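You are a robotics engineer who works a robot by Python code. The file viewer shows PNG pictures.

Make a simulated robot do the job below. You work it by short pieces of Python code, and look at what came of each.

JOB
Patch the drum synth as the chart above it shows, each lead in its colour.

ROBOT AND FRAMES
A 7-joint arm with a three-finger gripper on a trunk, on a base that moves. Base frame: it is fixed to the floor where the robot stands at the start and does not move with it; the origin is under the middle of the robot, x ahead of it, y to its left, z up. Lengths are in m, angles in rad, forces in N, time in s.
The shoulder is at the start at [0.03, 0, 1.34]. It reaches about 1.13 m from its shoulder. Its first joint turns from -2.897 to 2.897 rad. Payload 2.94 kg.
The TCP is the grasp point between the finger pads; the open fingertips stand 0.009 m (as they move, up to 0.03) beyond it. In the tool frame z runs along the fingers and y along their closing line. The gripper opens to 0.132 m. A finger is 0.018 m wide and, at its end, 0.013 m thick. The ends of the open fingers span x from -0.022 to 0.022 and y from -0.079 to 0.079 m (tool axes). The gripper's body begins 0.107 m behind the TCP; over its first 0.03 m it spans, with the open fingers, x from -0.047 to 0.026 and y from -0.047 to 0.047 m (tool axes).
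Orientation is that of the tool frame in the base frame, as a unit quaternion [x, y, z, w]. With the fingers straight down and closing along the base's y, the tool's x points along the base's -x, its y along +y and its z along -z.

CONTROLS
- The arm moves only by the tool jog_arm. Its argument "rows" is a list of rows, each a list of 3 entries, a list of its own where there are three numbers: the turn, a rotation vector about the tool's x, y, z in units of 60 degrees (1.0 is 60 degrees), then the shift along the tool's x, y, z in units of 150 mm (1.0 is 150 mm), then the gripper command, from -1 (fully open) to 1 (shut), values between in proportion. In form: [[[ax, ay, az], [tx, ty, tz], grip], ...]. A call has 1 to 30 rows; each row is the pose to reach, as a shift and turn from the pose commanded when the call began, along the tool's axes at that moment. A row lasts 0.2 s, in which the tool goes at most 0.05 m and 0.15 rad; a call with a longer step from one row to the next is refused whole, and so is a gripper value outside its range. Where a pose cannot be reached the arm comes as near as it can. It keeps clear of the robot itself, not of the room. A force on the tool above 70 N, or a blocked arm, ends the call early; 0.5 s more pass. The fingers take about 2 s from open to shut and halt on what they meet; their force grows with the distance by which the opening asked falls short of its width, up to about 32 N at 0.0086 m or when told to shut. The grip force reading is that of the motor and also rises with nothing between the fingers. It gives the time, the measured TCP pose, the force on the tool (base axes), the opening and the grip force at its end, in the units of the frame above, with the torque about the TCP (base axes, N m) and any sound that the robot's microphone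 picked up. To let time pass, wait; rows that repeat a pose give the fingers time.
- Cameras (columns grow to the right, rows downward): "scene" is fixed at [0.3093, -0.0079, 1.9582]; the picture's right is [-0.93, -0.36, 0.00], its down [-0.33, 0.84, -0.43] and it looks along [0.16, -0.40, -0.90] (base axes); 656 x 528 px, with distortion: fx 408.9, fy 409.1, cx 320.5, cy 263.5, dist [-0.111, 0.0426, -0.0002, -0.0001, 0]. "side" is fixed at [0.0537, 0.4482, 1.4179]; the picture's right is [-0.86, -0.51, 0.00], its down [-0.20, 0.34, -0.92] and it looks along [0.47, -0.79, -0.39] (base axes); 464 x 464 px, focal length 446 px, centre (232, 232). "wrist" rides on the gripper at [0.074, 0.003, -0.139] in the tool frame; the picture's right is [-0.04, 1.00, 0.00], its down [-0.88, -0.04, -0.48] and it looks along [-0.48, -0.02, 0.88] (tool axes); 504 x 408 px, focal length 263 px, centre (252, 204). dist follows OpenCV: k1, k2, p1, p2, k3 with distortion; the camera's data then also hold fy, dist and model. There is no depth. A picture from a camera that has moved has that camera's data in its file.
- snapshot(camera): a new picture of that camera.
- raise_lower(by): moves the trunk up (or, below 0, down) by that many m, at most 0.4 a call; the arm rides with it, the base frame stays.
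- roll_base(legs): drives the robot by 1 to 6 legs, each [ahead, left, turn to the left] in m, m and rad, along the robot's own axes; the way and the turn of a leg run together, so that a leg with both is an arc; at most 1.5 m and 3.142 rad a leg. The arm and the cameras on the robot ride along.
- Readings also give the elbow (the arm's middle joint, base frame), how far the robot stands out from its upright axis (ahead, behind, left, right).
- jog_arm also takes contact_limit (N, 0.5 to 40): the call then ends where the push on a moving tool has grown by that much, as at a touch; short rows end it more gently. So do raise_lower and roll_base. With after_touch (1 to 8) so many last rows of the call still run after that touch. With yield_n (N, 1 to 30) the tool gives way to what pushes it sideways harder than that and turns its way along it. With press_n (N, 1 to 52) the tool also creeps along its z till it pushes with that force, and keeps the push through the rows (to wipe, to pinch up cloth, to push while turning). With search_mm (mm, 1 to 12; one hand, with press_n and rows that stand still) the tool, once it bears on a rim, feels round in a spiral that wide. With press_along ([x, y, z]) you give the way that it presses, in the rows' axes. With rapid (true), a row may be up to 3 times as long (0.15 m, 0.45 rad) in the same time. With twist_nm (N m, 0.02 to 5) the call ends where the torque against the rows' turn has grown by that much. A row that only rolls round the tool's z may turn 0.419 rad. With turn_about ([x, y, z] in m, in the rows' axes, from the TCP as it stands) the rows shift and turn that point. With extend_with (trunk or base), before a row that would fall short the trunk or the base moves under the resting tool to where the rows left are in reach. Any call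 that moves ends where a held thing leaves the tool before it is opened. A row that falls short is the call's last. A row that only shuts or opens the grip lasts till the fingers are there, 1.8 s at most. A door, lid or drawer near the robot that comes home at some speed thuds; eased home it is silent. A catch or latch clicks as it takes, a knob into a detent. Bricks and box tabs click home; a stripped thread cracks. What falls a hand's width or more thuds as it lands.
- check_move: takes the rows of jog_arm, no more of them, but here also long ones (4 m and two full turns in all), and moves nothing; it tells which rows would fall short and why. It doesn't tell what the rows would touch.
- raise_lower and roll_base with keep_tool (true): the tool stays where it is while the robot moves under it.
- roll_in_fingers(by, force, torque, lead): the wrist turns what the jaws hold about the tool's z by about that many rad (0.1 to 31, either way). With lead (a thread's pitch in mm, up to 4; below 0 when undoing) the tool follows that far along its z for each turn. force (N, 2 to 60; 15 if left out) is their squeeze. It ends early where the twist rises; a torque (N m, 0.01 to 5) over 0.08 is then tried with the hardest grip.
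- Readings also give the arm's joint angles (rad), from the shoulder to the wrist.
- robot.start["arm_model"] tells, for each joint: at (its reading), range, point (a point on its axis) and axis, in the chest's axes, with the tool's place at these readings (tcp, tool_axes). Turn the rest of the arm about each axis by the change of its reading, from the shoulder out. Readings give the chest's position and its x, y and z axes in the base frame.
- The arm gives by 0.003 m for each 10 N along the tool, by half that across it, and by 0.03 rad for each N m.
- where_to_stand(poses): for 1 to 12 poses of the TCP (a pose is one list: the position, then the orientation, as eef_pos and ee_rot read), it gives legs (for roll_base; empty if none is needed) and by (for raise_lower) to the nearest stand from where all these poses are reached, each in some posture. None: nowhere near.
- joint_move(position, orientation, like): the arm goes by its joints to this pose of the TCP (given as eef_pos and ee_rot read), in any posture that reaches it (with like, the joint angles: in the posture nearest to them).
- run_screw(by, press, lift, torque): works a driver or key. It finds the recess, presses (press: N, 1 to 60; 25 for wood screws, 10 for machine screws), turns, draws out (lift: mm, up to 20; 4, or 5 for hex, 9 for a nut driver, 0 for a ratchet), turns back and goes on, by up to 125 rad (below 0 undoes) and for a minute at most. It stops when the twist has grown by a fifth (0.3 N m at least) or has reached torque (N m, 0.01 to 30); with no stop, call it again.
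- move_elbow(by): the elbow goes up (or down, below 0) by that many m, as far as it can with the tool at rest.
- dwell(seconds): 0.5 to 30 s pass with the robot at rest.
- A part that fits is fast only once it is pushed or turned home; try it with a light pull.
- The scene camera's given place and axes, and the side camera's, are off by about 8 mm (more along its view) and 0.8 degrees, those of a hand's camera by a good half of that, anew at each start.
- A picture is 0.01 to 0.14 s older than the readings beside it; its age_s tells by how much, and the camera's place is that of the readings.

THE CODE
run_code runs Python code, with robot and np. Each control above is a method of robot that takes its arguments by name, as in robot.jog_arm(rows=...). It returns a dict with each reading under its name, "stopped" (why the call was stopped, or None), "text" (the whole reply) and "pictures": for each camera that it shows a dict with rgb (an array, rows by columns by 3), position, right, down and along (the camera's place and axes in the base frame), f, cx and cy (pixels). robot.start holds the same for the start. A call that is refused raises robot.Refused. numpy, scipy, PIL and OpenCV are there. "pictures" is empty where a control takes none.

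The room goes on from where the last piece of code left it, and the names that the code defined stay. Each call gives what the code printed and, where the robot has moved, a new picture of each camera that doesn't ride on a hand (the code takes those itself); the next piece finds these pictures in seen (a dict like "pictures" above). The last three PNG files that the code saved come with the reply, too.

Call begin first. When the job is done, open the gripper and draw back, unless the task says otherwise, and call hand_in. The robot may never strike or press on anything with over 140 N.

Request:
begin()

```text
The code runs in /workdir/runs/start0.
t: 0.0
eef_pos: [0.085, -0.5075, 1.187]
ee_rot: [0.0, 1.0, 0.0, -0.002]
force: [0.4, 0.5, -1.0]
wrist_torque: [0.0, 0.01, 0.02]
gripper_width: 0.132
finger_force: 0.0
joint angles: [1.464, 0.122, 0.475, 1.77, 0.0, 0.775, -1.464]
elbow: [0.0497, -0.1851, 1.7205]
trunk travel left (down, up): [-0.404, 0.136]
robot x, y, heading: [0.001, -0.0033, 0.002]
stands out: [0.27, 0.27, 0.27, 0.595]
chest position: [0.0005, -0.0036, 1.339]
chest axes: [[1.0, 0.0, -0.0009], [0.0, 1.0, 0.0027], [0.0009, -0.0027, 1.0]]
at 0 s; pictures: scene, side
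```

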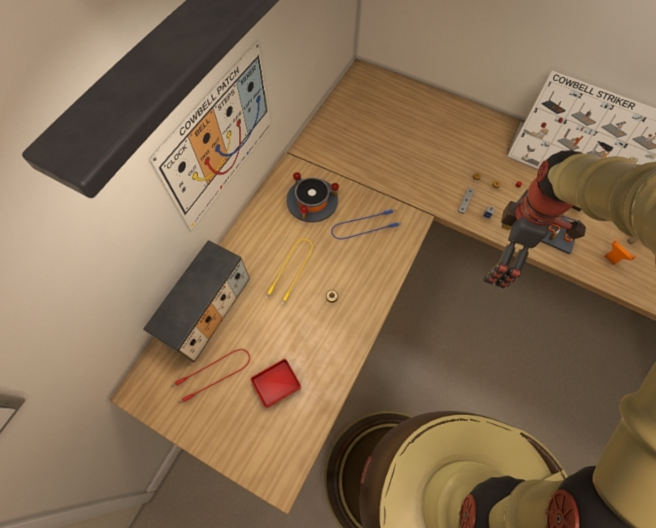

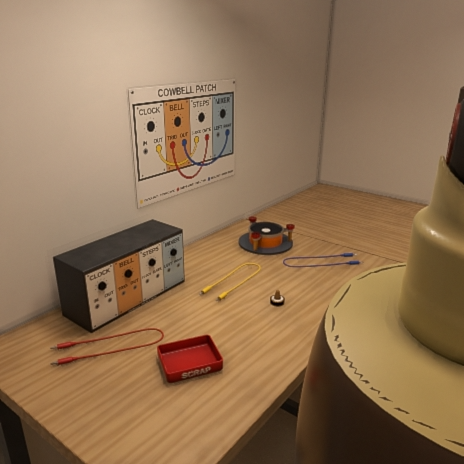

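```python
import numpy as np, cv2
from PIL import Image
print(robot.start.keys())
print(robot.start['arm_model'])
for k,v in robot.start['pictures'].items():
    print(k,{a:b for a,b in v.items() if a!='rgb'})
s=robot.snapshot(camera='side')['pictures']['side']
Image.fromarray(s['rgb'][70:220,110:260]).resize((1050,1050),Image.LANCZOS).save('a.png')
Image.fromarray(s['rgb'][200:400,30:380]).resize((1400,800),Image.LANCZOS).save('b.png')
w=robot.snapshot(camera='wrist')['pictures']['wrist']
print({a:b for a,b in w.items() if a!='rgb'})
Image.fromarray(w['rgb']).save('c.png')
print([m for m in dir(robot) if not m.startswith('_')])
```

```text
dict_keys(['stopped', 'text', 't', 'eef_pos', 'ee_rot', 'force', 'wrist_torque', 'gripper_width', 'finger_force', 'joint angles', 'elbow', 'trunk travel left (down, up)', 'robot x, y, heading', 'stands out', 'chest position', 'chest axes', 'pictures', 'arm_model'])
{'at': [1.46451, 0.12182, 0.47438, 1.76907, -0.00035, 0.77458, -1.46433], 'range': [[-2.86234, 2.86234], [-1.46608, 2.05949], [-0.45379, 1.65806], [0.03491, 2.56563], [-2.86234, 2.86234], [-2.00713, 2.00713], [-3.00197, 3.00197]], 'point': [[0.029, 0.0031, -0.1769], [0.0288, 0.0036, 0.0011], [0.0315, -0.0228, 0.2231], [0.0483, -0.1814, 0.3852], [0.0613, -0.3031, 0.3204], [0.0824, -0.4992, 0.1207], [0.0824, -0.4995, 0.0507]], 'axis': [[0.0009, -0.0027, -1.0], [0.9944, 0.106, 0.0006], [0.9944, 0.106, 0.0006], [0.9944, 0.106, 0.0006], [0.0749, -0.6986, -0.7116], [0.9943, 0.1063, 0.0003], [0.0008, -0.0044, -1.0]], 'slides': [False, False, False, False, False, False, False], 'tcp': [0.0826, -0.5004, -0.1473], 'tool_axes': [[-1.0, 0.0, -0.0008], [0.0, 1.0, -0.0044], [0.0008, -0.0044, -1.0]]}
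scene {'position': array([ 0.3093, -0.0079,  1.9582]), 'right': array([-0.9313, -0.3642,  0.    ]), 'down': array([-0.3285,  0.8399, -0.432 ]), 'along': array([ 0.1573, -0.4023, -0.9019]), 'f': 408.9, 'cx': 320.5, 'cy': 263.5, 'fy': 409.1, 'dist': array([-1.11e-01,  4.26e-02, -2.00e-04, -1.00e-04,  0.00e+00]), 'model': 'radial', 'age_s': 0.026}
wrist {'position': array([ 0.0112, -0.5036,  1.3276]), 'right': array([4.380e-02, 9.991e-01, 1.000e-04]), 'down': array([ 0.8791, -0.0386,  0.4752]), 'along': array([ 0.4747, -0.0207, -0.8799]), 'f': 262.7, 'cx': 252.0, 'cy': 204.0, 'age_s': 0.024}
side {'position': array([0.0537, 0.4482, 1.4179]), 'right': array([-0.8575, -0.5145,  0.    ]), 'down': array([-0.2028,  0.3379, -0.9191]), 'along': array([ 0.4728, -0.7881, -0.3941]), 'f': 446.0, 'cx': 232.0, 'cy': 232.0, 'age_s': 0.049}
{'position': array([ 0.0112, -0.5036,  1.3276]), 'right': array([4.380e-02, 9.991e-01, 1.000e-04]), 'down': array([ 0.8791, -0.0386,  0.4752]), 'along': array([ 0.4747, -0.0207, -0.8799]), 'f': 262.7, 'cx': 252.0, 'cy': 204.0, 'age_s': 0.024}
['Refused', 'start']
at 0 s; pictures: a.png, b.png, c.png
```

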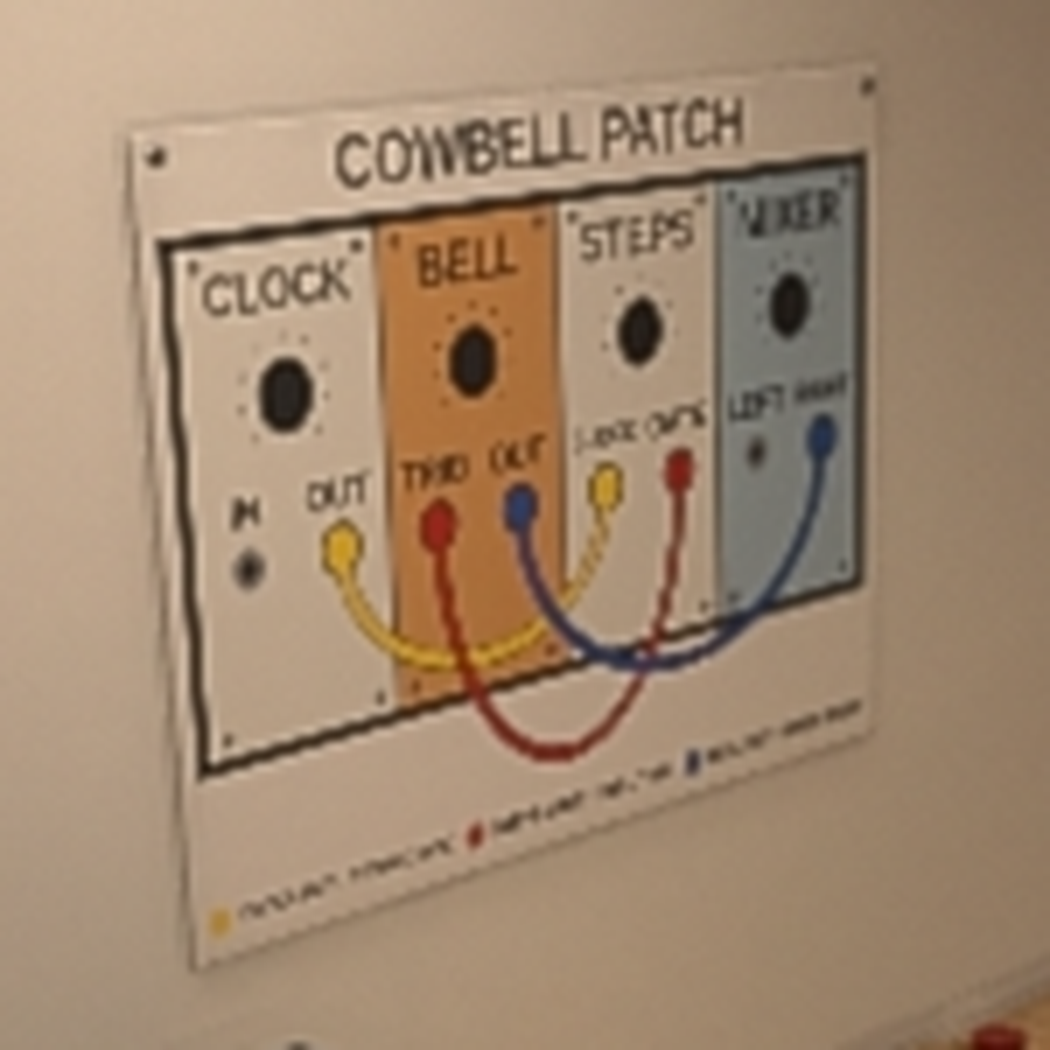

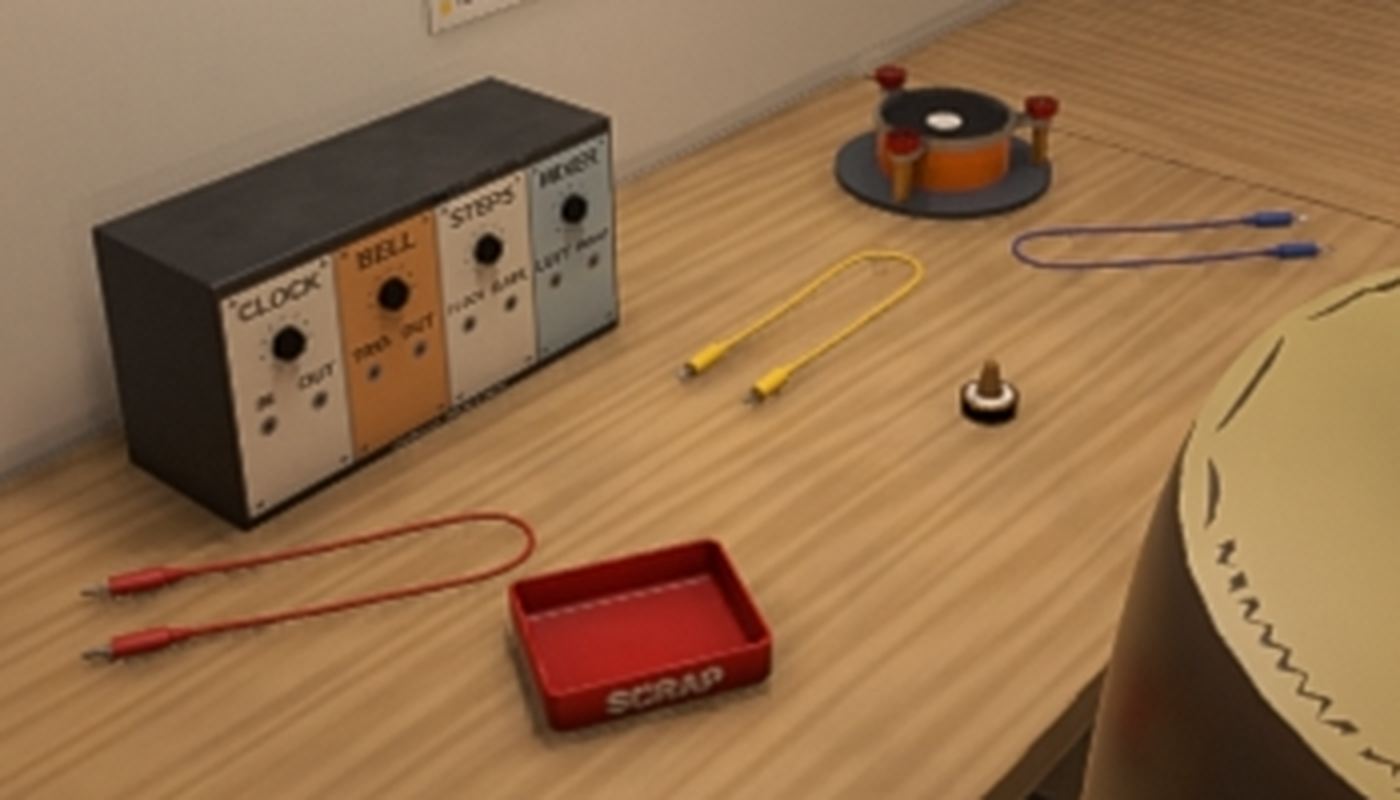

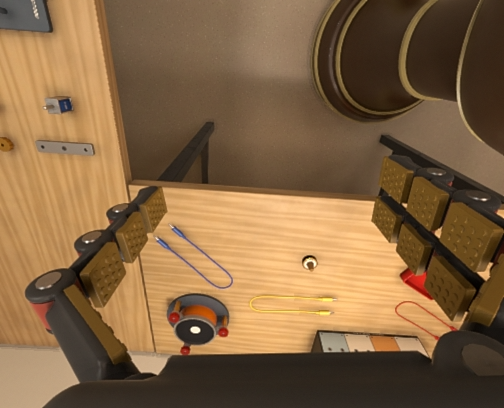

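```python
from scipy.spatial.transform import Rotation as Rot
np.set_printoptions(precision=4,suppress=True,linewidth=150)
def ray(c,u,v):
    if c.get('dist') is not None:
        K=np.array([[c['f'],0,c['cx']],[0,c.get('fy',c['f']),c['cy']],[0,0,1]])
        x,y=cv2.undistortPoints(np.array([[[u,v]]],float),K,np.array(c['dist']))[0,0]
    else:
        x,y=(u-c['cx'])/c['f'],(v-c['cy'])/c['f']
    d=x*np.array(c['right'])+y*np.array(c['down'])+np.array(c['along'])
    return np.array(c['position']),d/np.linalg.norm(d)
def proj(c,p):
    q=np.array(p)-c['position']
    x,y,z=q@c['right'],q@c['down'],q@c['along']
    x/=z;y/=z
    if c.get('dist') is not None:
        k=c['dist'];r2=x*x+y*y;g=1+k[0]*r2+k[1]*r2*r2
        x*=g;y*=g
    return np.array([c['cx']+c['f']*x,c['cy']+c.get('fy',c['f'])*y])
def tri(rs):
    A=np.zeros((3,3));b=np.zeros(3)
    for o,d in rs:
        M=np.eye(3)-np.outer(d,d);A+=M;b+=M@o
    p=np.linalg.solve(A,b)
    return p,[round(float(np.linalg.norm(np.cross(p-o,d))),4) for o,d in rs]
def onz(c,u,v,z):
    o,d=ray(c,u,v);return o+d*(z-o[2])/d[2]
def crop(c,x0,y0,x1,y1,s,name,grid=0):
    im=c['rgb'] if isinstance(c,dict) else c
    a=cv2.resize(im[y0:y1,x0:x1],None,fx=s,fy=s,interpolation=cv2.INTER_CUBIC)
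    Image.fromarray(a).save(name)
SC=robot.start['pictures']['scene'];SD=robot.start['pictures']['side']
crop(SC,100,160,420,430,4,'a.png')
W0=w
pts={'synth top front left':((181,350),(85,273)),'top front right':((241,258),(182.5,229.5)),'bottom front left':((194,361),(92,332)),'bottom front right':((249,277),(185,281)),'top back left':((144,329),(53.5,257)),'top back right':((209,240),(153,219.5)),
'yel1':((271,289),(206,289)),'yel2':((287,296),(222,296)),'red1':((181,381),(64,345)),'red2':((188,397),(66,360)),'blue1':((387,212),(348,254.5)),'blue2':((394,225),(354,262.5)),'knob':((332,296),(277,299))}
for k,(a,b) in pts.items():
    print(k,*tri([ray(SC,*a),ray(SD,*b)]))
```

```text
synth top front left [ 0.7204 -0.0952  0.9785] [0.0095, 0.0095]
top front right [ 0.6889 -0.3787  0.9803] [0.0055, 0.0055]
bottom front left [ 0.7316 -0.0974  0.8274] [0.0077, 0.0077]
bottom front right [ 0.6971 -0.3893  0.8246] [0.0053, 0.0053]
top back left [ 0.8326 -0.1066  0.9814] [0.0082, 0.0082]
top back right [ 0.7978 -0.3957  0.9792] [0.0068, 0.0068]
yel1 [ 0.618  -0.3753  0.831 ] [0.0066, 0.0066]
yel2 [ 0.5666 -0.3729  0.8276] [0.0078, 0.0078]
red1 [ 0.7392 -0.0323  0.8323] [0.0104, 0.0104]
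red2 [ 0.7004 -0.0028  0.8304] [0.0092, 0.0092]
blue1 [ 0.3731 -0.7649  0.828 ] [0.0017, 0.0017]
blue2 [ 0.3399 -0.7248  0.8276] [0.0044, 0.0044]
knob [ 0.4399 -0.4207  0.8339] [0.0051, 0.0051]
at 0 s; pictures: a.png
```

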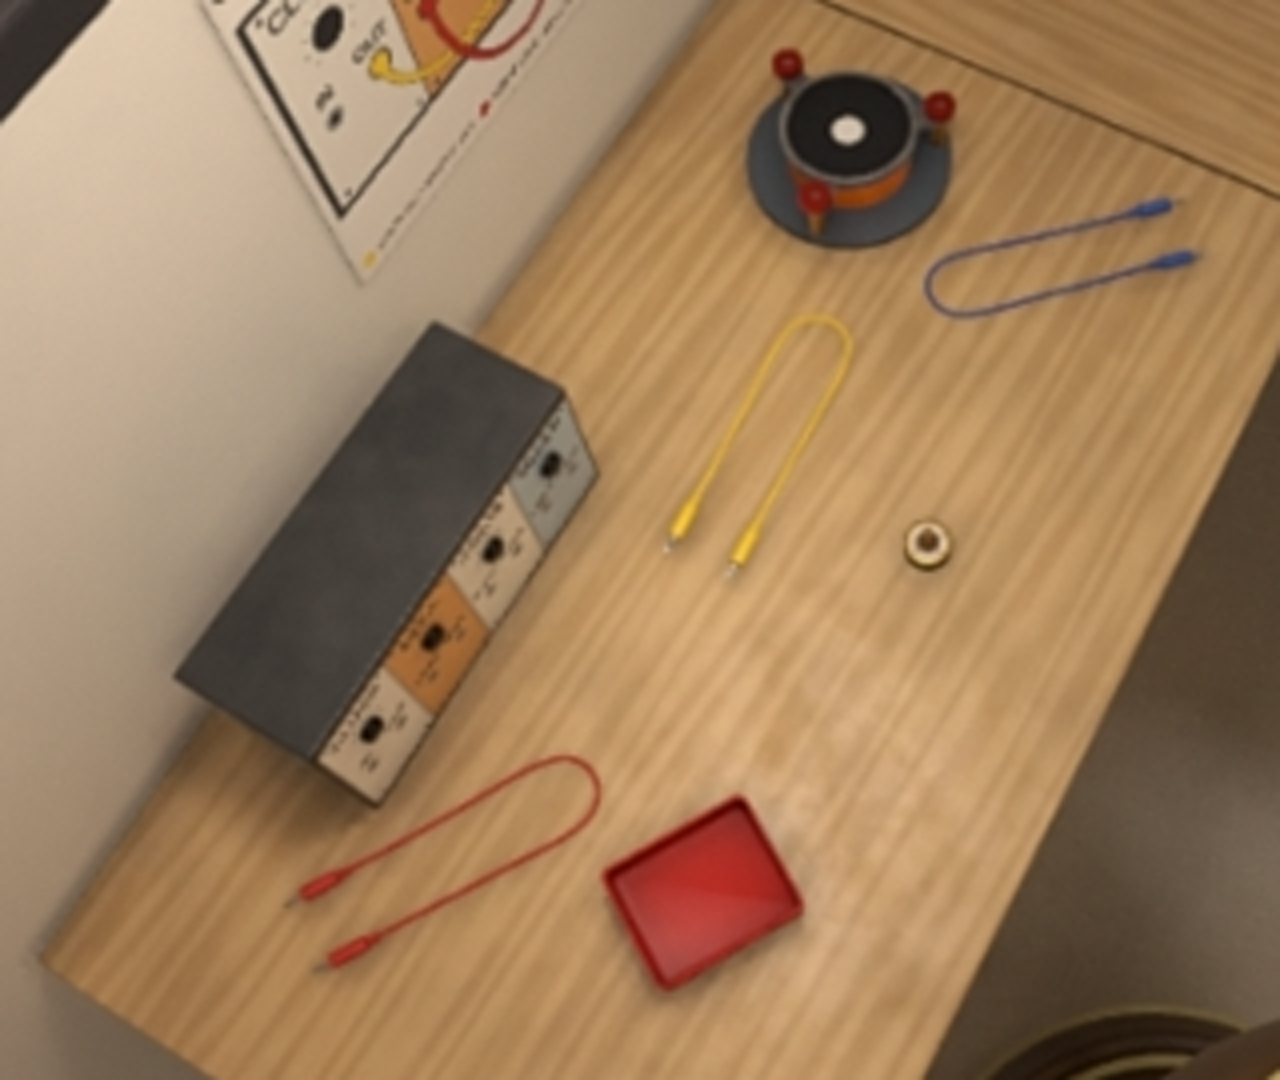

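```python
from scipy.spatial.transform import Slerp
class St: pass
S=St(); S.last=robot.start; S.grip=-1.0; S.shots={}
def upd(r):
    if 'eef_pos' in r: S.last=r
    return r
def pose():
    return np.array(S.last['eef_pos'],float),Rot.from_quat(S.last['ee_rot']).as_matrix()
def mkrows(wps,step=0.04,astep=0.12,grip=None):
    p0,R0=pose(); rows=[]; pa,Ra=p0,R0
    g=S.grip if grip is None else grip
    for p,R in wps:
        p=np.array(p,float); R=Ra if R is None else R
        rv=Rot.from_matrix(Ra.T@R).as_rotvec()
        n=max(1,int(np.ceil(max(np.linalg.norm(p-pa)/step,np.linalg.norm(rv)/astep))))
        for i in range(1,n+1):
            pi=pa+(p-pa)*i/n; Ri=Ra@Rot.from_rotvec(rv*i/n).as_matrix()
            rows.append([(Rot.from_matrix(R0.T@Ri).as_rotvec()/(np.pi/3)).tolist(),(R0.T@(pi-p0)/0.15).tolist(),float(g)])
        pa,Ra=p,R
    return rows
def brief(r):
    print('t',r['t'],'pos',np.array(r['eef_pos']),'F',r['force'],'T',r['wrist_torque'],'w',r['gripper_width'],'ff',r['finger_force'],'stop',r['stopped'])
    known=('t:','eef_pos','ee_rot','force:','wrist_torque','gripper_width','finger_force','joint angles','elbow:','trunk travel','robot x','stands out','chest ')
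    for l in r['text'].split('\n'):
        if l.strip() and not l.startswith(known): print('   >',l)
def goto(p,R=None,step=0.04,astep=0.12,grip=None,quiet=False,**kw):
    if grip is not None: S.grip=grip
    while True:
        rows=mkrows([(p,R)],step,astep)
        r=upd(robot.jog_arm(rows=rows[:30],**kw))
        if len(rows)<=30 or r['stopped']: break
    if not quiet or r['stopped']: brief(r)
    return r
def check(p,R):
    rows=mkrows([(p,R)],0.1,0.3)
    r=robot.check_move(rows=rows[:30]); print(r['text'])
def setgrip(g,n=1):
    S.grip=g
    r=upd(robot.jog_arm(rows=[[[0,0,0],[0,0,0],g]]*n)); brief(r); return r
def snap(name=None,cam='wrist',save=None,s=2):
    c=robot.snapshot(camera=cam)['pictures'][cam]
    c=dict(c); c['p'],c['R']=pose()
    if name: S.shots[name]=c
    if save: Image.fromarray(cv2.resize(c['rgb'],None,fx=s,fy=s,interpolation=cv2.INTER_CUBIC)).save(save)
    return c
def Rtool(yaw,tilt=0,roll=0):
    # yaw: heading of the tool's -x; tilt: fingers lean toward that heading; roll about heading axis
    base=np.diag([-1.,1,-1])
    return Rot.from_euler('z',yaw).as_matrix()@Rot.from_euler('x',roll).as_matrix()@Rot.from_euler('y',-tilt).as_matrix()@base
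print(Rtool(0,0.5))
check([0.5,-0.3,1.1],Rtool(0))
```

```text
[[-0.8776  0.      0.4794]
 [ 0.      1.      0.    ]
 [-0.4794  0.     -0.8776]]
every row is in reach
at 0 s; pictures: scene, side
```

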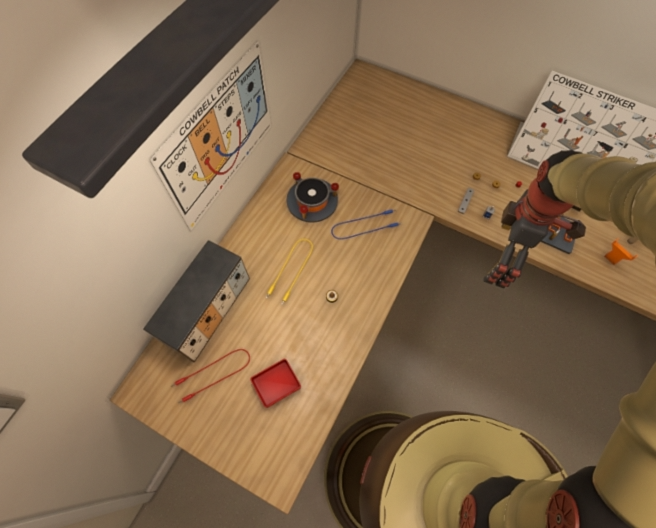

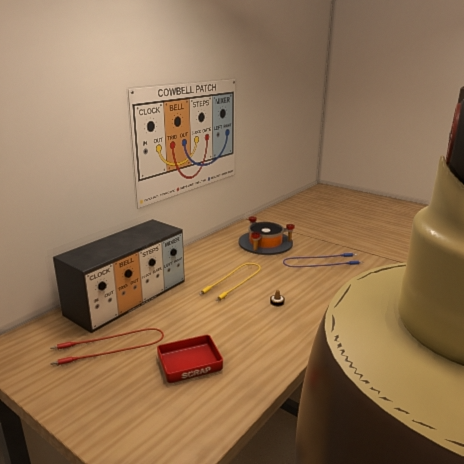

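```python
goto([0.35,-0.5,1.187],Rtool(0))
goto([0.55,-0.4,1.15],Rtool(0,0.0))
print(S.last['joint angles'],S.last['elbow'])
snap('o1',save='a.png')
goto([0.62,-0.45,1.15],Rtool(0,0.9))
print(S.last['joint angles'],S.last['elbow'])
snap('o2',save='b.png')
```

```text
t 2.6 pos [ 0.3472 -0.4975  1.1916] F [-0.3, -0.7, -0.1] T [0.0, -0.01, 0.0] w 0.132 ff 0.1 stop None
   > joints allow a turn about the tool's z of: [4.014, -1.92]
t 4.4 pos [ 0.5516 -0.3995  1.1468] F [0.0, -0.1, 0.1] T [-0.01, -0.01, 0.0] w 0.132 ff 0.0 stop None
   > joints allow a turn about the tool's z of: [3.665, -2.269]
[0.654, 0.482, 0.4, 1.372, 0.0, 0.88, -0.653] [0.2732, -0.1838, 1.6493]
t 7.0 pos [ 0.6214 -0.4506  1.152 ] F [-0.2, -0.6, 0.1] T [0.01, -0.02, 0.01] w 0.132 ff 0.0 stop None
   > joints allow a turn about the tool's z of: [5.411, -1.222]
[0.874, 0.258, 0.925, 1.23, 1.517, 0.658, -2.136] [0.21, -0.2149, 1.6002]
at 7 s; pictures: scene, side, a.png, b.png
```

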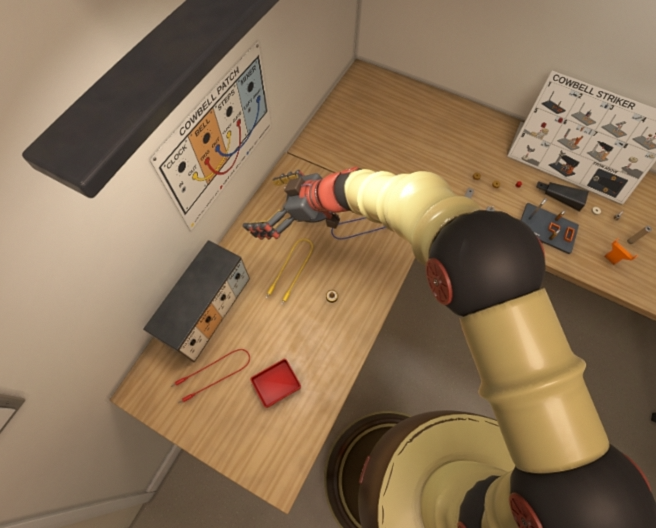

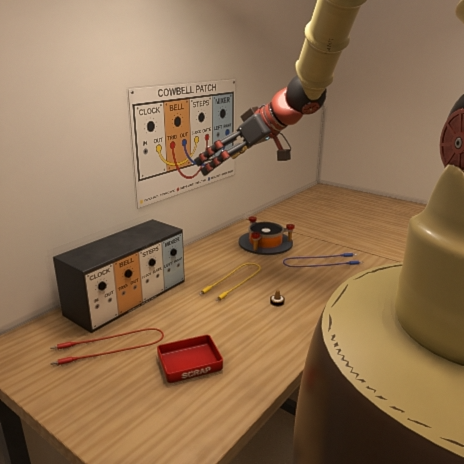

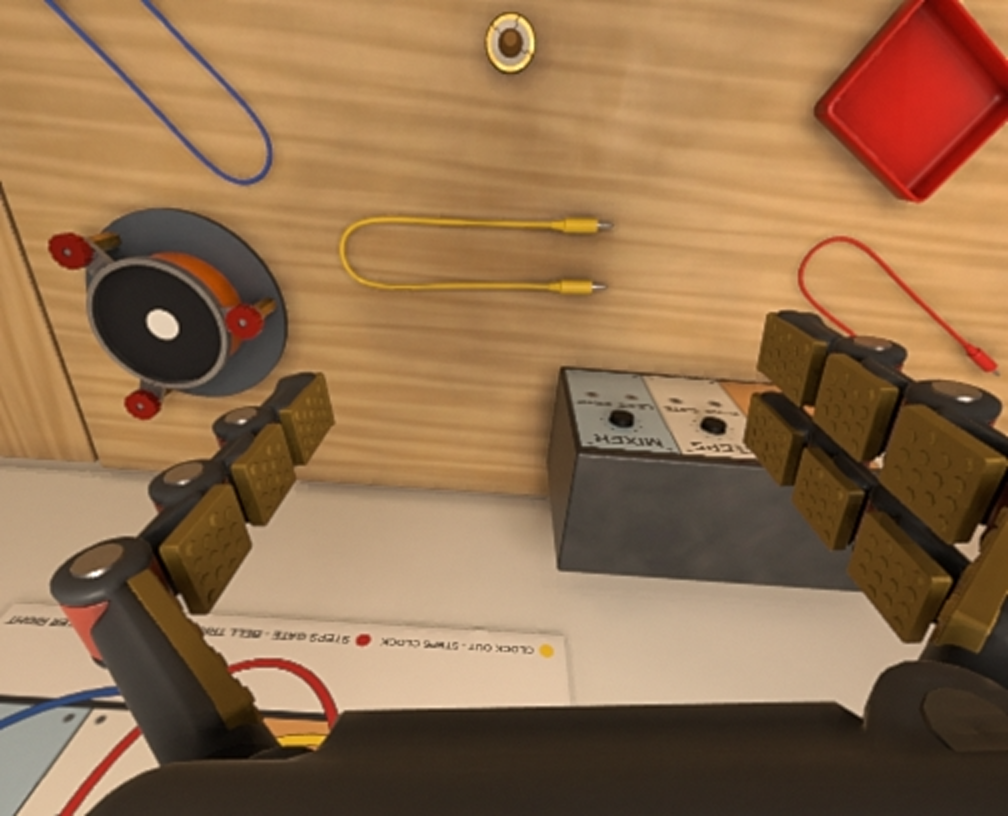

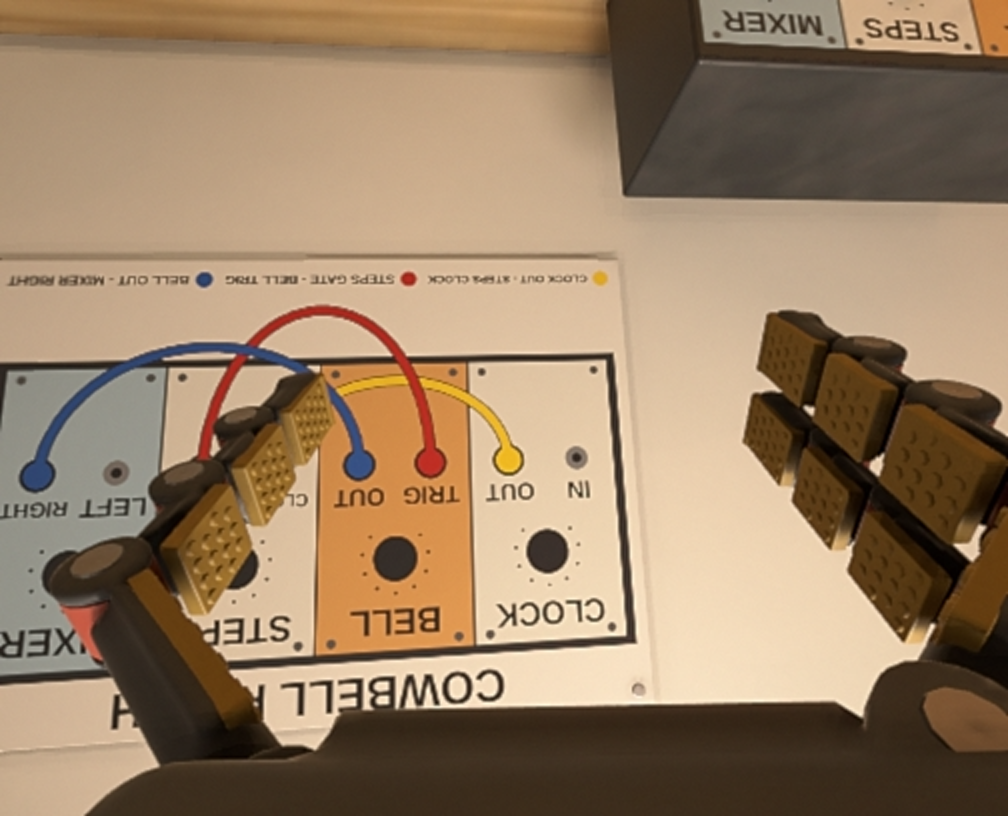

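```python
goto([0.6,-0.3,1.08],Rtool(0,0.4))
goto([0.62,-0.25,0.93],Rtool(-0.11,0.4))
print(S.last['joint angles'],S.last['elbow'],S.last['trunk travel left (down, up)'])
snap('p1',save='a.png')
setgrip(0.85);setgrip(0.85)
snap('p2',save='b.png')
sd=snap(cam='side');crop(sd,100,170,280,350,5,'c.png')
```

```text
t 8.5 pos [ 0.6017 -0.3004  1.081 ] F [0.4, 0.5, 0.4] T [-0.03, 0.08, -0.02] w 0.132 ff 0.1 stop None
   > joints allow a turn about the tool's z of: [4.363, -1.92]
t 10.2 pos [ 0.6146 -0.2491  0.9322] F [-0.4, 0.3, -0.8] T [-0.01, -0.03, -0.03] w 0.132 ff 0.1 stop None
   > joints allow a turn about the tool's z of: [5.585, -2.269]
[0.461, 0.429, 0.984, 1.293, 1.204, 0.148, -1.529] [0.3168, -0.1425, 1.5404] [-0.404, 0.136]
t 12.4 pos [ 0.6149 -0.249   0.9324] F [0.8, -0.8, 1.2] T [-0.02, 0.01, 0.02] w 0.0095 ff 0.0 stop None
   > mean force: [0.03, -0.11, -0.07]
   > joints allow a turn about the tool's z of: [5.585, -2.269]
t 12.7 pos [ 0.6148 -0.249   0.9322] F [-0.3, 0.1, -0.5] T [-0.03, 0.01, 0.03] w 0.0093 ff 0.0 stop None
   > mean force: [-0.28, -0.32, -0.44]
   > joints allow a turn about the tool's z of: [5.585, -2.269]
at 13 s; pictures: scene, side, a.png, b.png, c.png
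```

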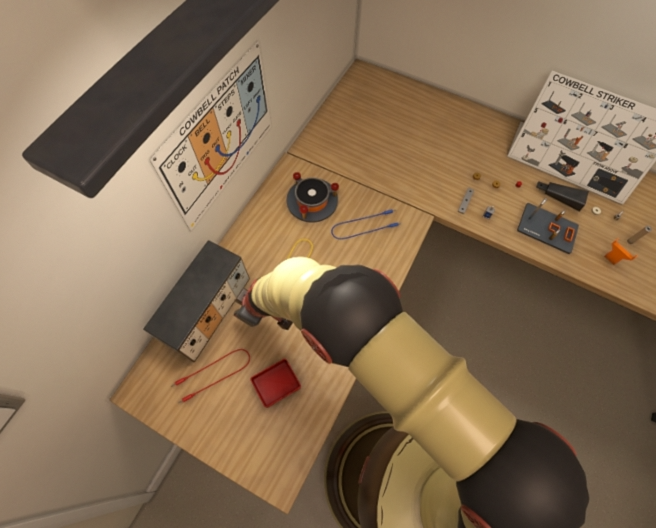

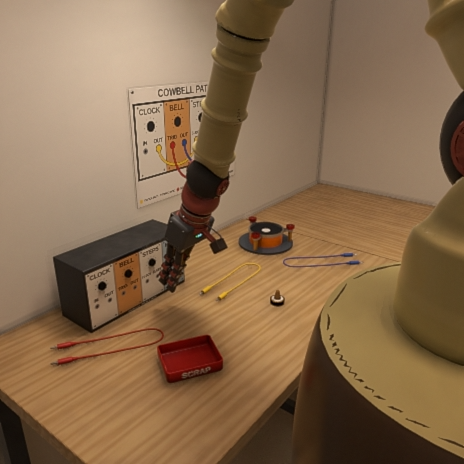

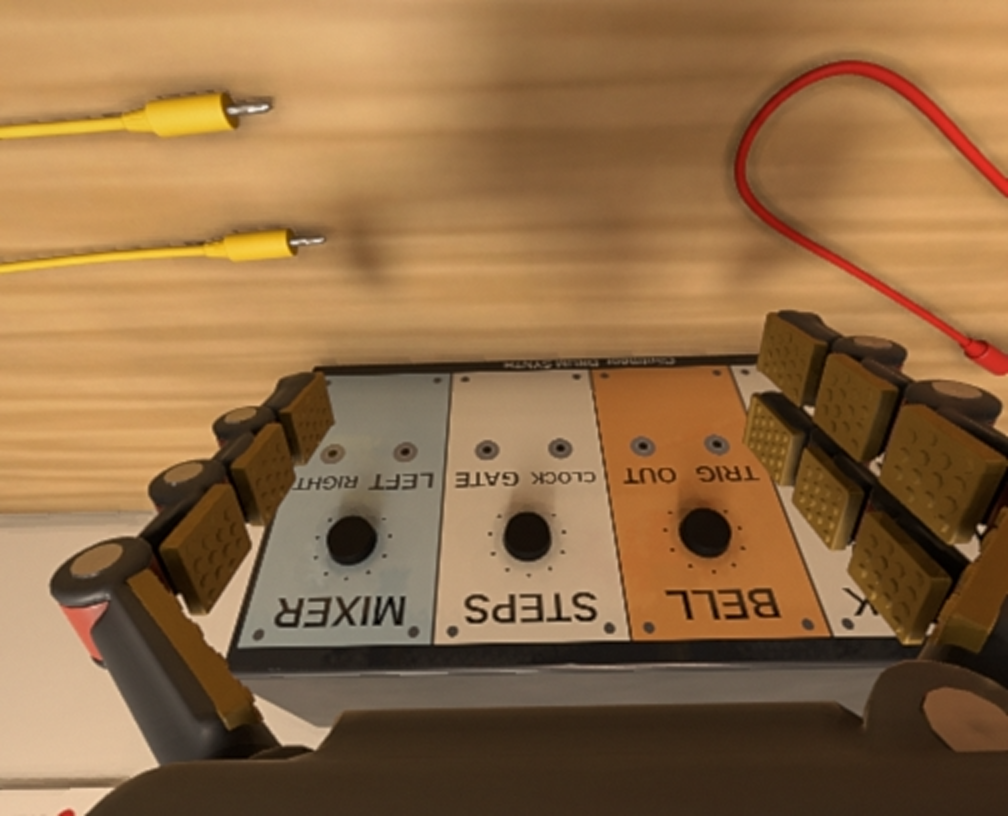

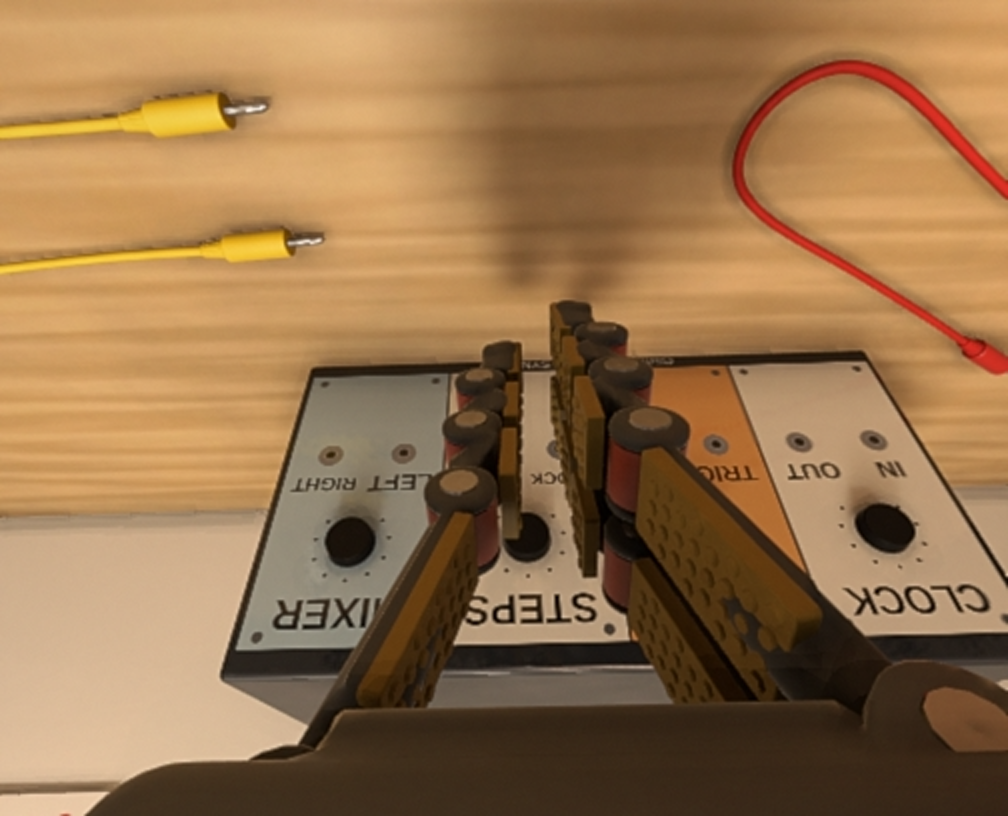

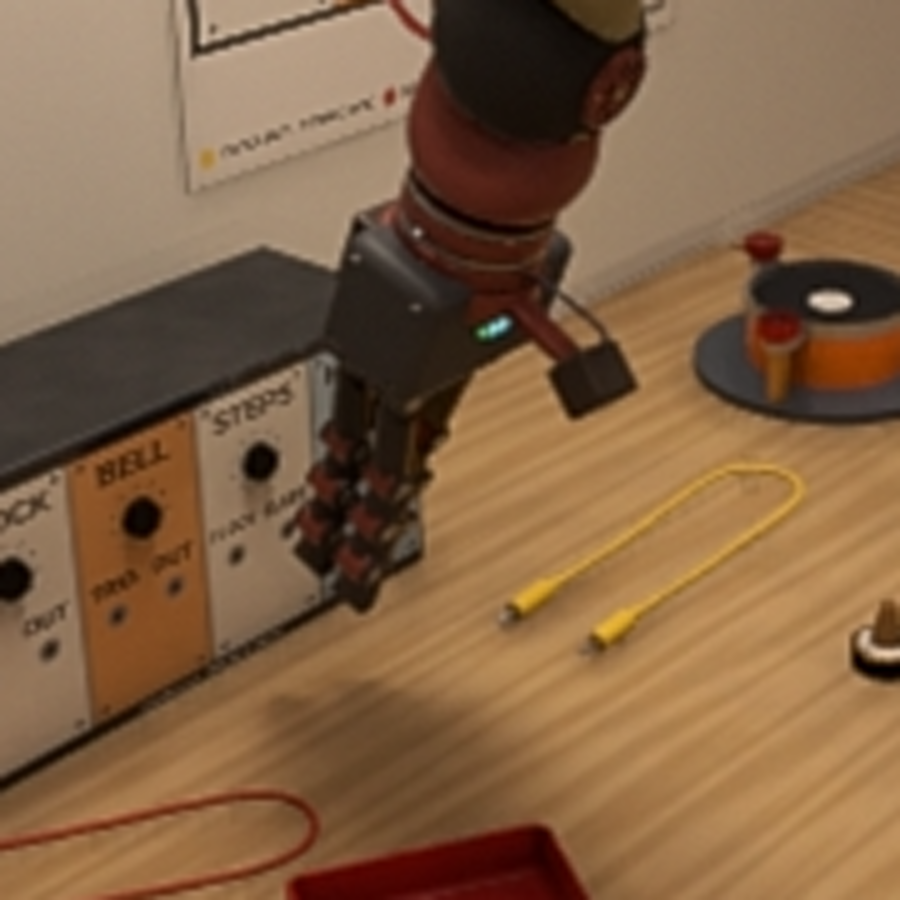

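```python
setgrip(-1)
views=[([0.63,-0.19,0.92],Rtool(-0.11,0.15)),
([0.62,-0.19,0.96],Rtool(0.35,0.1)),
([0.61,-0.30,0.95],Rtool(-0.55,0.1)),
([0.61,-0.28,0.90],Rtool(-0.11,0.0)),
([0.60,-0.24,0.93],Rtool(-0.11,0.1,0.35)),
([0.60,-0.24,0.93],Rtool(-0.11,0.1,-0.35)),
]
for i,(p,R) in enumerate(views):
    goto(p,R)
    r=upd(robot.dwell(seconds=0.5)); print(np.array(r['eef_pos']),r['joint angles'])
    snap('v%d'%i)
ims=[S.shots['v%d'%i]['rgb'] for i in range(6)]
Image.fromarray(np.vstack([np.hstack(ims[:3]),np.hstack(ims[3:])])).save('a.png')
```

```text
t 14.9 pos [ 0.6145 -0.249   0.9319] F [-0.6, -0.1, -0.6] T [0.02, 0.0, 0.0] w 0.1322 ff 0.0 stop None
   > mean force: [0.1, 0.12, -0.22]
   > joints allow a turn about the tool's z of: [5.585, -2.269]
t 16.8 pos [ 0.6316 -0.1901  0.92  ] F [-0.5, 0.0, 0.0] T [-0.02, 0.0, -0.01] w 0.1322 ff 0.1 stop None
   > joints allow a turn about the tool's z of: [3.316, -2.618]
[ 0.6316 -0.1903  0.9202] [0.319, 1.009, -0.065, 1.82, 0.119, 0.223, -0.325]
t 18.6 pos [ 0.6226 -0.1902  0.9569] F [0.5, 0.1, -0.8] T [-0.01, 0.01, 0.01] w 0.1322 ff 0.0 stop None
   > joints allow a turn about the tool's z of: [3.84, -2.094]
[ 0.6219 -0.1903  0.9588] [0.34, 0.944, -0.07, 1.819, 0.18, 0.377, -0.853]
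t 22.0 pos [ 0.6091 -0.3004  0.9483] F [0.7, 0.7, 0.2] T [-0.02, -0.01, -0.03] w 0.1322 ff 0.1 stop None
   > joints allow a turn about the tool's z of: [2.793, -3.142]
[ 0.6092 -0.3005  0.9484] [0.478, 0.981, -0.058, 1.738, -0.009, 0.368, 0.079]
t 23.8 pos [ 0.6097 -0.2781  0.8986] F [-1.1, -0.8, 0.2] T [0.01, -0.03, 0.0] w 0.1322 ff 0.0 stop None
   > joints allow a turn about the tool's z of: [3.316, -2.618]
[ 0.6092 -0.2777  0.8987] [0.449, 1.087, -0.045, 1.627, 0.003, 0.468, -0.339]
t 25.6 pos [ 0.6029 -0.2416  0.9311] F [0.0, 0.0, -0.8] T [0.01, -0.02, 0.07] w 0.1322 ff 0.0 stop None
   > joints allow a turn about the tool's z of: [3.84, -1.92]
[ 0.6008 -0.2405  0.9313] [0.55, 1.026, -0.014, 1.672, 0.646, 0.611, -0.993]
t 28.3 pos [ 0.5992 -0.2401  0.9313] F [-0.3, 0.1, 1.3] T [0.03, 0.0, 0.01] w 0.1322 ff 0.1 stop None
   > joints allow a turn about the tool's z of: [2.269, -3.84]
[ 0.5991 -0.2403  0.9314] [0.264, 0.89, 0.147, 1.759, -1.063, 0.372, 0.845]
at 29 s; pictures: scene, side, a.png
```

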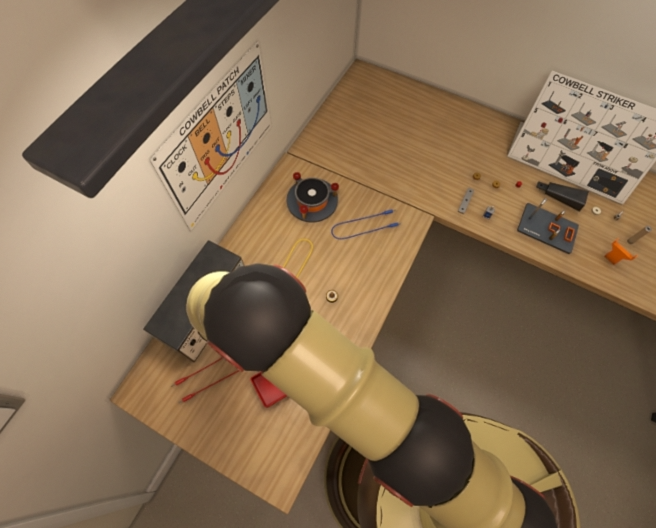

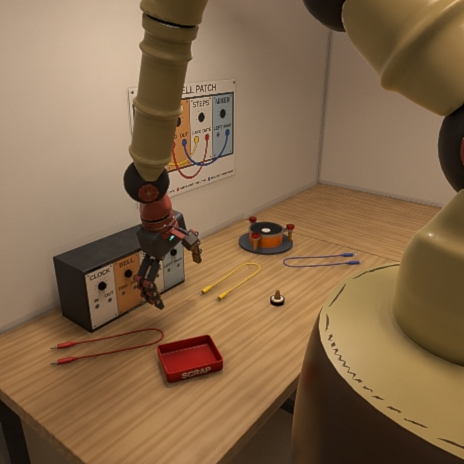

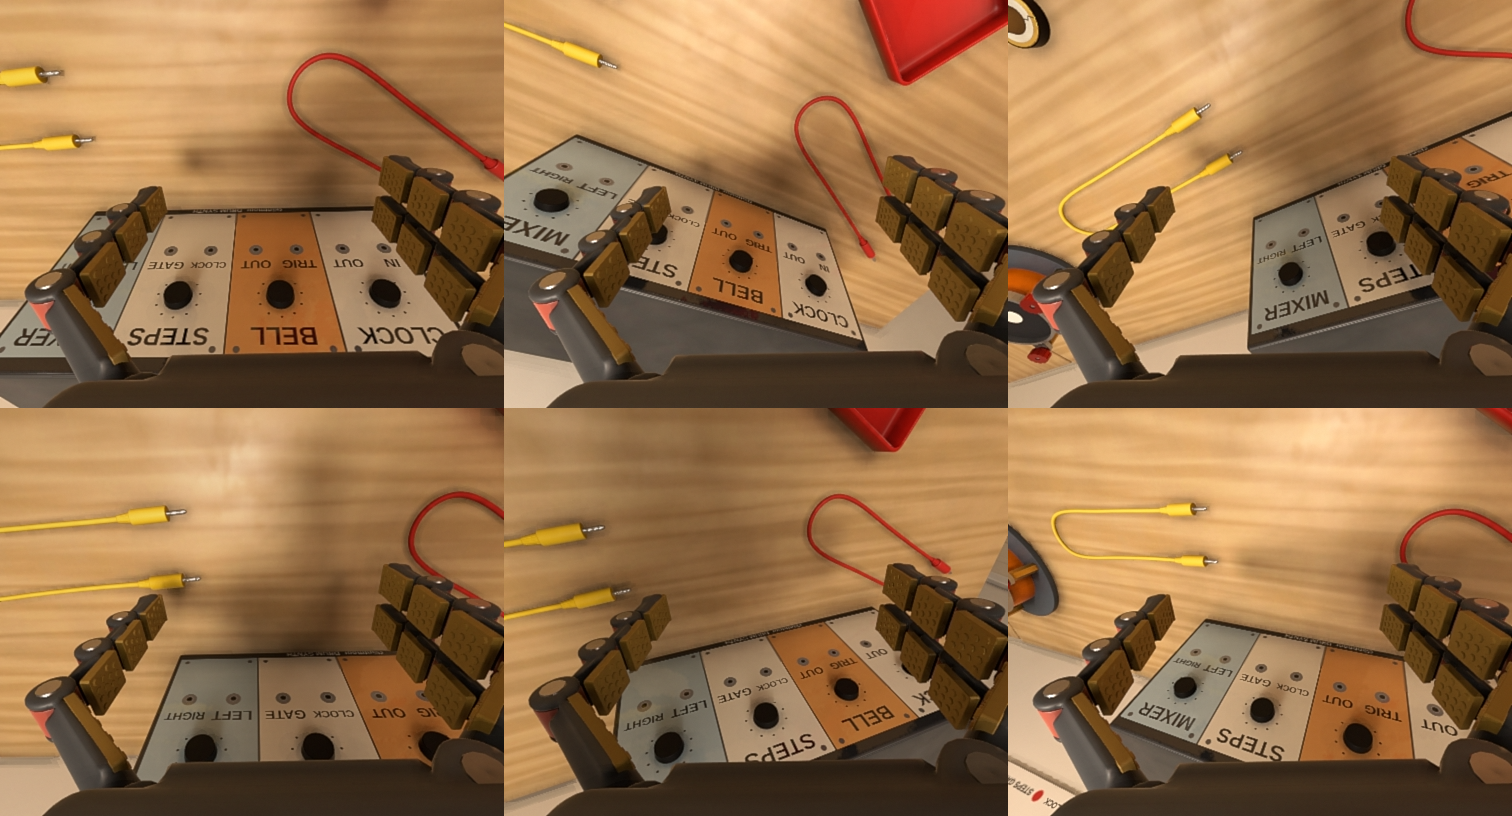

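```python
from scipy.optimize import least_squares
G={'p1':{3:(358,221.5),4:(321,223),5:(280,224),6:(243.5,225),7:(202.5,226),8:(166,226.5)},
'p2':{1:(436.5,219.5),2:(399,220.5),3:(357.5,221.5),7:(201.5,226),8:(165,227.5)},
'v0':{2:(342,248),3:(296,249),4:(256,249),5:(210,250),6:(171,250)},
'v1':{1:(318,257),2:(288,246),3:(254,234),4:(222,223),5:(184,210),7:(102,181),8:(60,166)},
'v2':{3:(466,169),6:(335,218),7:(295,232),8:(263,244)},
'v3':{4:(378,288),5:(327,289),6:(283,289),7:(233,290),8:(189,291)},
'v4':{2:(363,235),3:(330,245),4:(299,253),5:(262,264),6:(226,274),7:(182,285),8:(140,297)},
'v5':{2:(425,301),3:(374,289),4:(332,278),5:(288,268),6:(253,260),7:(216,251),8:(188,244)}}
def dark(c,u,v,r=3):
    g=c['rgb'].astype(np.float32).mean(2)
    gs=cv2.GaussianBlur(g,(0,0),1.0)
    u=int(round(u));v=int(round(v))
    w=gs[v-r:v+r+1,u-r:u+r+1];iy,ix=np.unravel_index(w.argmin(),w.shape)
    u+=ix-r;v+=iy-r
    w=g[v-3:v+4,u-3:u+4]
    thr=w.min()+0.6*(np.median(w)-w.min())
    m=np.clip(thr-w,0,None);yy,xx=np.mgrid[-3:4,-3:4]
    return np.array([u+(m*xx).sum()/m.sum(),v+(m*yy).sum()/m.sum()])
OBS=[(k,j,dark(S.shots[k],*uv)) for k,d in G.items() for j,uv in d.items()]
# nominal camera in tool frame
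def camR(c): return np.c_[c['right'],c['down'],c['along']]
for k in G:
    c=S.shots[k]; print(k,c['R'].T@(c['position']-c['p']),Rot.from_matrix(c['R'].T@camR(c)).as_rotvec())
def corr(c,x):
    d=dict(c); Rc=camR(c); R2=Rc@Rot.from_rotvec(x[3:6]).as_matrix()
    d['position']=c['position']+Rc@x[:3]; d['right'],d['down'],d['along']=R2.T
    d['cx']=c['cx']-0.5; d['cy']=c['cy']-0.5
    return d
J0=np.array([tri([ray(S.shots[k],*uv) for k,jj,uv in OBS if jj==j])[0] for j in range(1,9)])
print(J0)
def res(x):
    P=x[6:].reshape(-1,3)
    r=[(proj(corr(S.shots[k],x),P[j-1])-uv)/0.5 for k,j,uv in OBS]
    return np.r_[np.ravel(r),x[:3]/0.004,x[3:6]/0.008]
o=least_squares(res,np.r_[np.zeros(6),J0.ravel()],x_scale=0.001)
print(o.x[:6]);print(o.x[6:].reshape(-1,3));
rr=res(o.x)[:-6].reshape(-1,2)*0.5
print(rr.std(0))
for k in G: print(k,np.mean([r for r,ob in zip(rr,OBS) if ob[0]==k],0))
print(np.sqrt(np.diag(np.linalg.inv(o.jac.T@o.jac)))[:12])
```

```text
p1 [ 0.0727  0.0043 -0.1381] [-0.3798 -0.3993  1.5796]
p2 [ 0.0726  0.0046 -0.1382] [-0.3841 -0.4001  1.578 ]
v0 [ 0.0729  0.0033 -0.1391] [-0.3828 -0.3967  1.5796]
v1 [ 0.0733  0.0018 -0.1388] [-0.3842 -0.4033  1.5791]
v2 [ 0.0743  0.0048 -0.1392] [-0.3821 -0.3973  1.5785]
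v3 [ 0.0725  0.0024 -0.1415] [-0.3823 -0.3993  1.5775]
v4 [ 0.0716  0.0032 -0.1396] [-0.3827 -0.3989  1.5785]
v5 [ 0.0723  0.0027 -0.1396] [-0.38   -0.3994  1.5776]
[[ 0.6992 -0.1007  0.9056]
 [ 0.6981 -0.1308  0.9044]
 [ 0.6979 -0.1655  0.9009]
 [ 0.6933 -0.198   0.9006]
 [ 0.6893 -0.2343  0.8997]
 [ 0.6901 -0.2672  0.8964]
 [ 0.6816 -0.3029  0.8993]
 [ 0.6775 -0.3352  0.8989]]
[-0.0067  0.0047 -0.0002  0.0073 -0.0159 -0.0032]
[[ 0.7095 -0.106   0.9012]
 [ 0.7064 -0.138   0.9002]
 [ 0.7022 -0.1747  0.8996]
 [ 0.6991 -0.2074  0.8987]
 [ 0.6944 -0.2443  0.8989]
 [ 0.6898 -0.2771  0.8991]
 [ 0.6844 -0.3135  0.9   ]
 [ 0.6799 -0.346   0.9004]]
[0.4197 0.4519]
p1 [-0.0615  0.3901]
p2 [-0.6574 -0.3063]
v0 [-0.4445  0.1271]
v1 [0.1122 0.2085]
v2 [0.3221 0.9057]
v3 [ 0.4672 -0.3165]
v4 [-0.0719 -0.5841]
v5 [ 0.2197 -0.0918]
[0.0006 0.0009 0.0004 0.0032 0.0028 0.0016 0.0017 0.0012 0.0015 0.0011 0.0006 0.0009]
at 29 s; pictures: none, as the robot has not moved
```

```python
r=robot.snapshot(camera='wrist'); print(r['text'], r.keys())
for i in range(3):
    r=upd(robot.dwell(seconds=0.5)); c=snap(); print(r['eef_pos'],r['ee_rot'],c['position'],c['along'],r['joint angles'],r['chest position'],r['robot x, y, heading'])
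TC=np.mean([S.shots[k]['R'].T@(S.shots[k]['position']-S.shots[k]['p']) for k in G],0)
RC=Rot.from_matrix([S.shots[k]['R'].T@camR(S.shots[k]) for k in G]).mean().as_matrix()
def mix(c,a,b):
    d=dict(c); d['position']=(1-a)*c['position']+a*(c['p']+c['R']@TC)
    R1=camR(c);R2=c['R']@RC
    R=R1@Rot.from_rotvec(b*Rot.from_matrix(R1.T@R2).as_rotvec()).as_matrix()
    d['right'],d['down'],d['along']=R.T
    return d
for a,b in [(0,0),(1,1),(0.5,0.5),(0,1),(1,0)]:
    def res(x):
        P=x[6:].reshape(-1,3)
        r=[(proj(corr(mix(S.shots[k],a,b),x),P[j-1])-uv)/0.5 for k,j,uv in OBS]
        return np.r_[np.ravel(r),x[:3]/0.004,x[3:6]/0.008]
    o=least_squares(res,np.r_[np.zeros(6),J0.ravel()],x_scale=0.001)
    print(a,b,o.cost,o.x[:6],o.x[6:].reshape(-1,3).mean(0))
```

```text
taken dict_keys(['stopped', 'text', 'taken', 'pictures'])
[0.5991, -0.2404, 0.9314] [0.049, 0.983, -0.173, 0.039] [ 0.5193 -0.1838  1.0545] [ 0.5203 -0.3625 -0.7732] [0.264, 0.89, 0.147, 1.759, -1.063, 0.372, 0.845] [0.0074, -0.0005, 1.3397] [0.001, -0.0033, 0.002]
[0.5991, -0.2404, 0.9314] [0.049, 0.983, -0.173, 0.039] [ 0.5194 -0.1838  1.0545] [ 0.5203 -0.3625 -0.7732] [0.264, 0.89, 0.147, 1.759, -1.063, 0.372, 0.845] [0.0074, -0.0005, 1.3397] [0.001, -0.0033, 0.002]
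[0.5991, -0.2404, 0.9314] [0.049, 0.983, -0.173, 0.039] [ 0.5194 -0.1838  1.0545] [ 0.5203 -0.3625 -0.7732] [0.264, 0.89, 0.147, 1.758, -1.063, 0.372, 0.845] [0.0074, -0.0005, 1.3397] [0.001, -0.0033, 0.002]
0 0 39.573370028739625 [-0.0067  0.0047 -0.0002  0.0073 -0.0159 -0.0032] [ 0.6957 -0.2259  0.8997]
1 1 50.024399169768365 [-0.009   0.0013 -0.0026  0.0097 -0.009  -0.0008] [ 0.6912 -0.2259  0.8988]
0.5 0.5 15.962360132773373 [-0.0079  0.0029 -0.0013  0.0085 -0.0125 -0.002 ] [ 0.6934 -0.2259  0.8993]
0 1 43.548898433614106 [-0.0067  0.0031  0.0003  0.0057 -0.0175 -0.0062] [ 0.6942 -0.2261  0.8992]
1 0 39.92100077242395 [-0.009   0.0029 -0.003   0.0114 -0.0073  0.0021] [ 0.6927 -0.2257  0.8994]
at 30 s; pictures: scene, side
```

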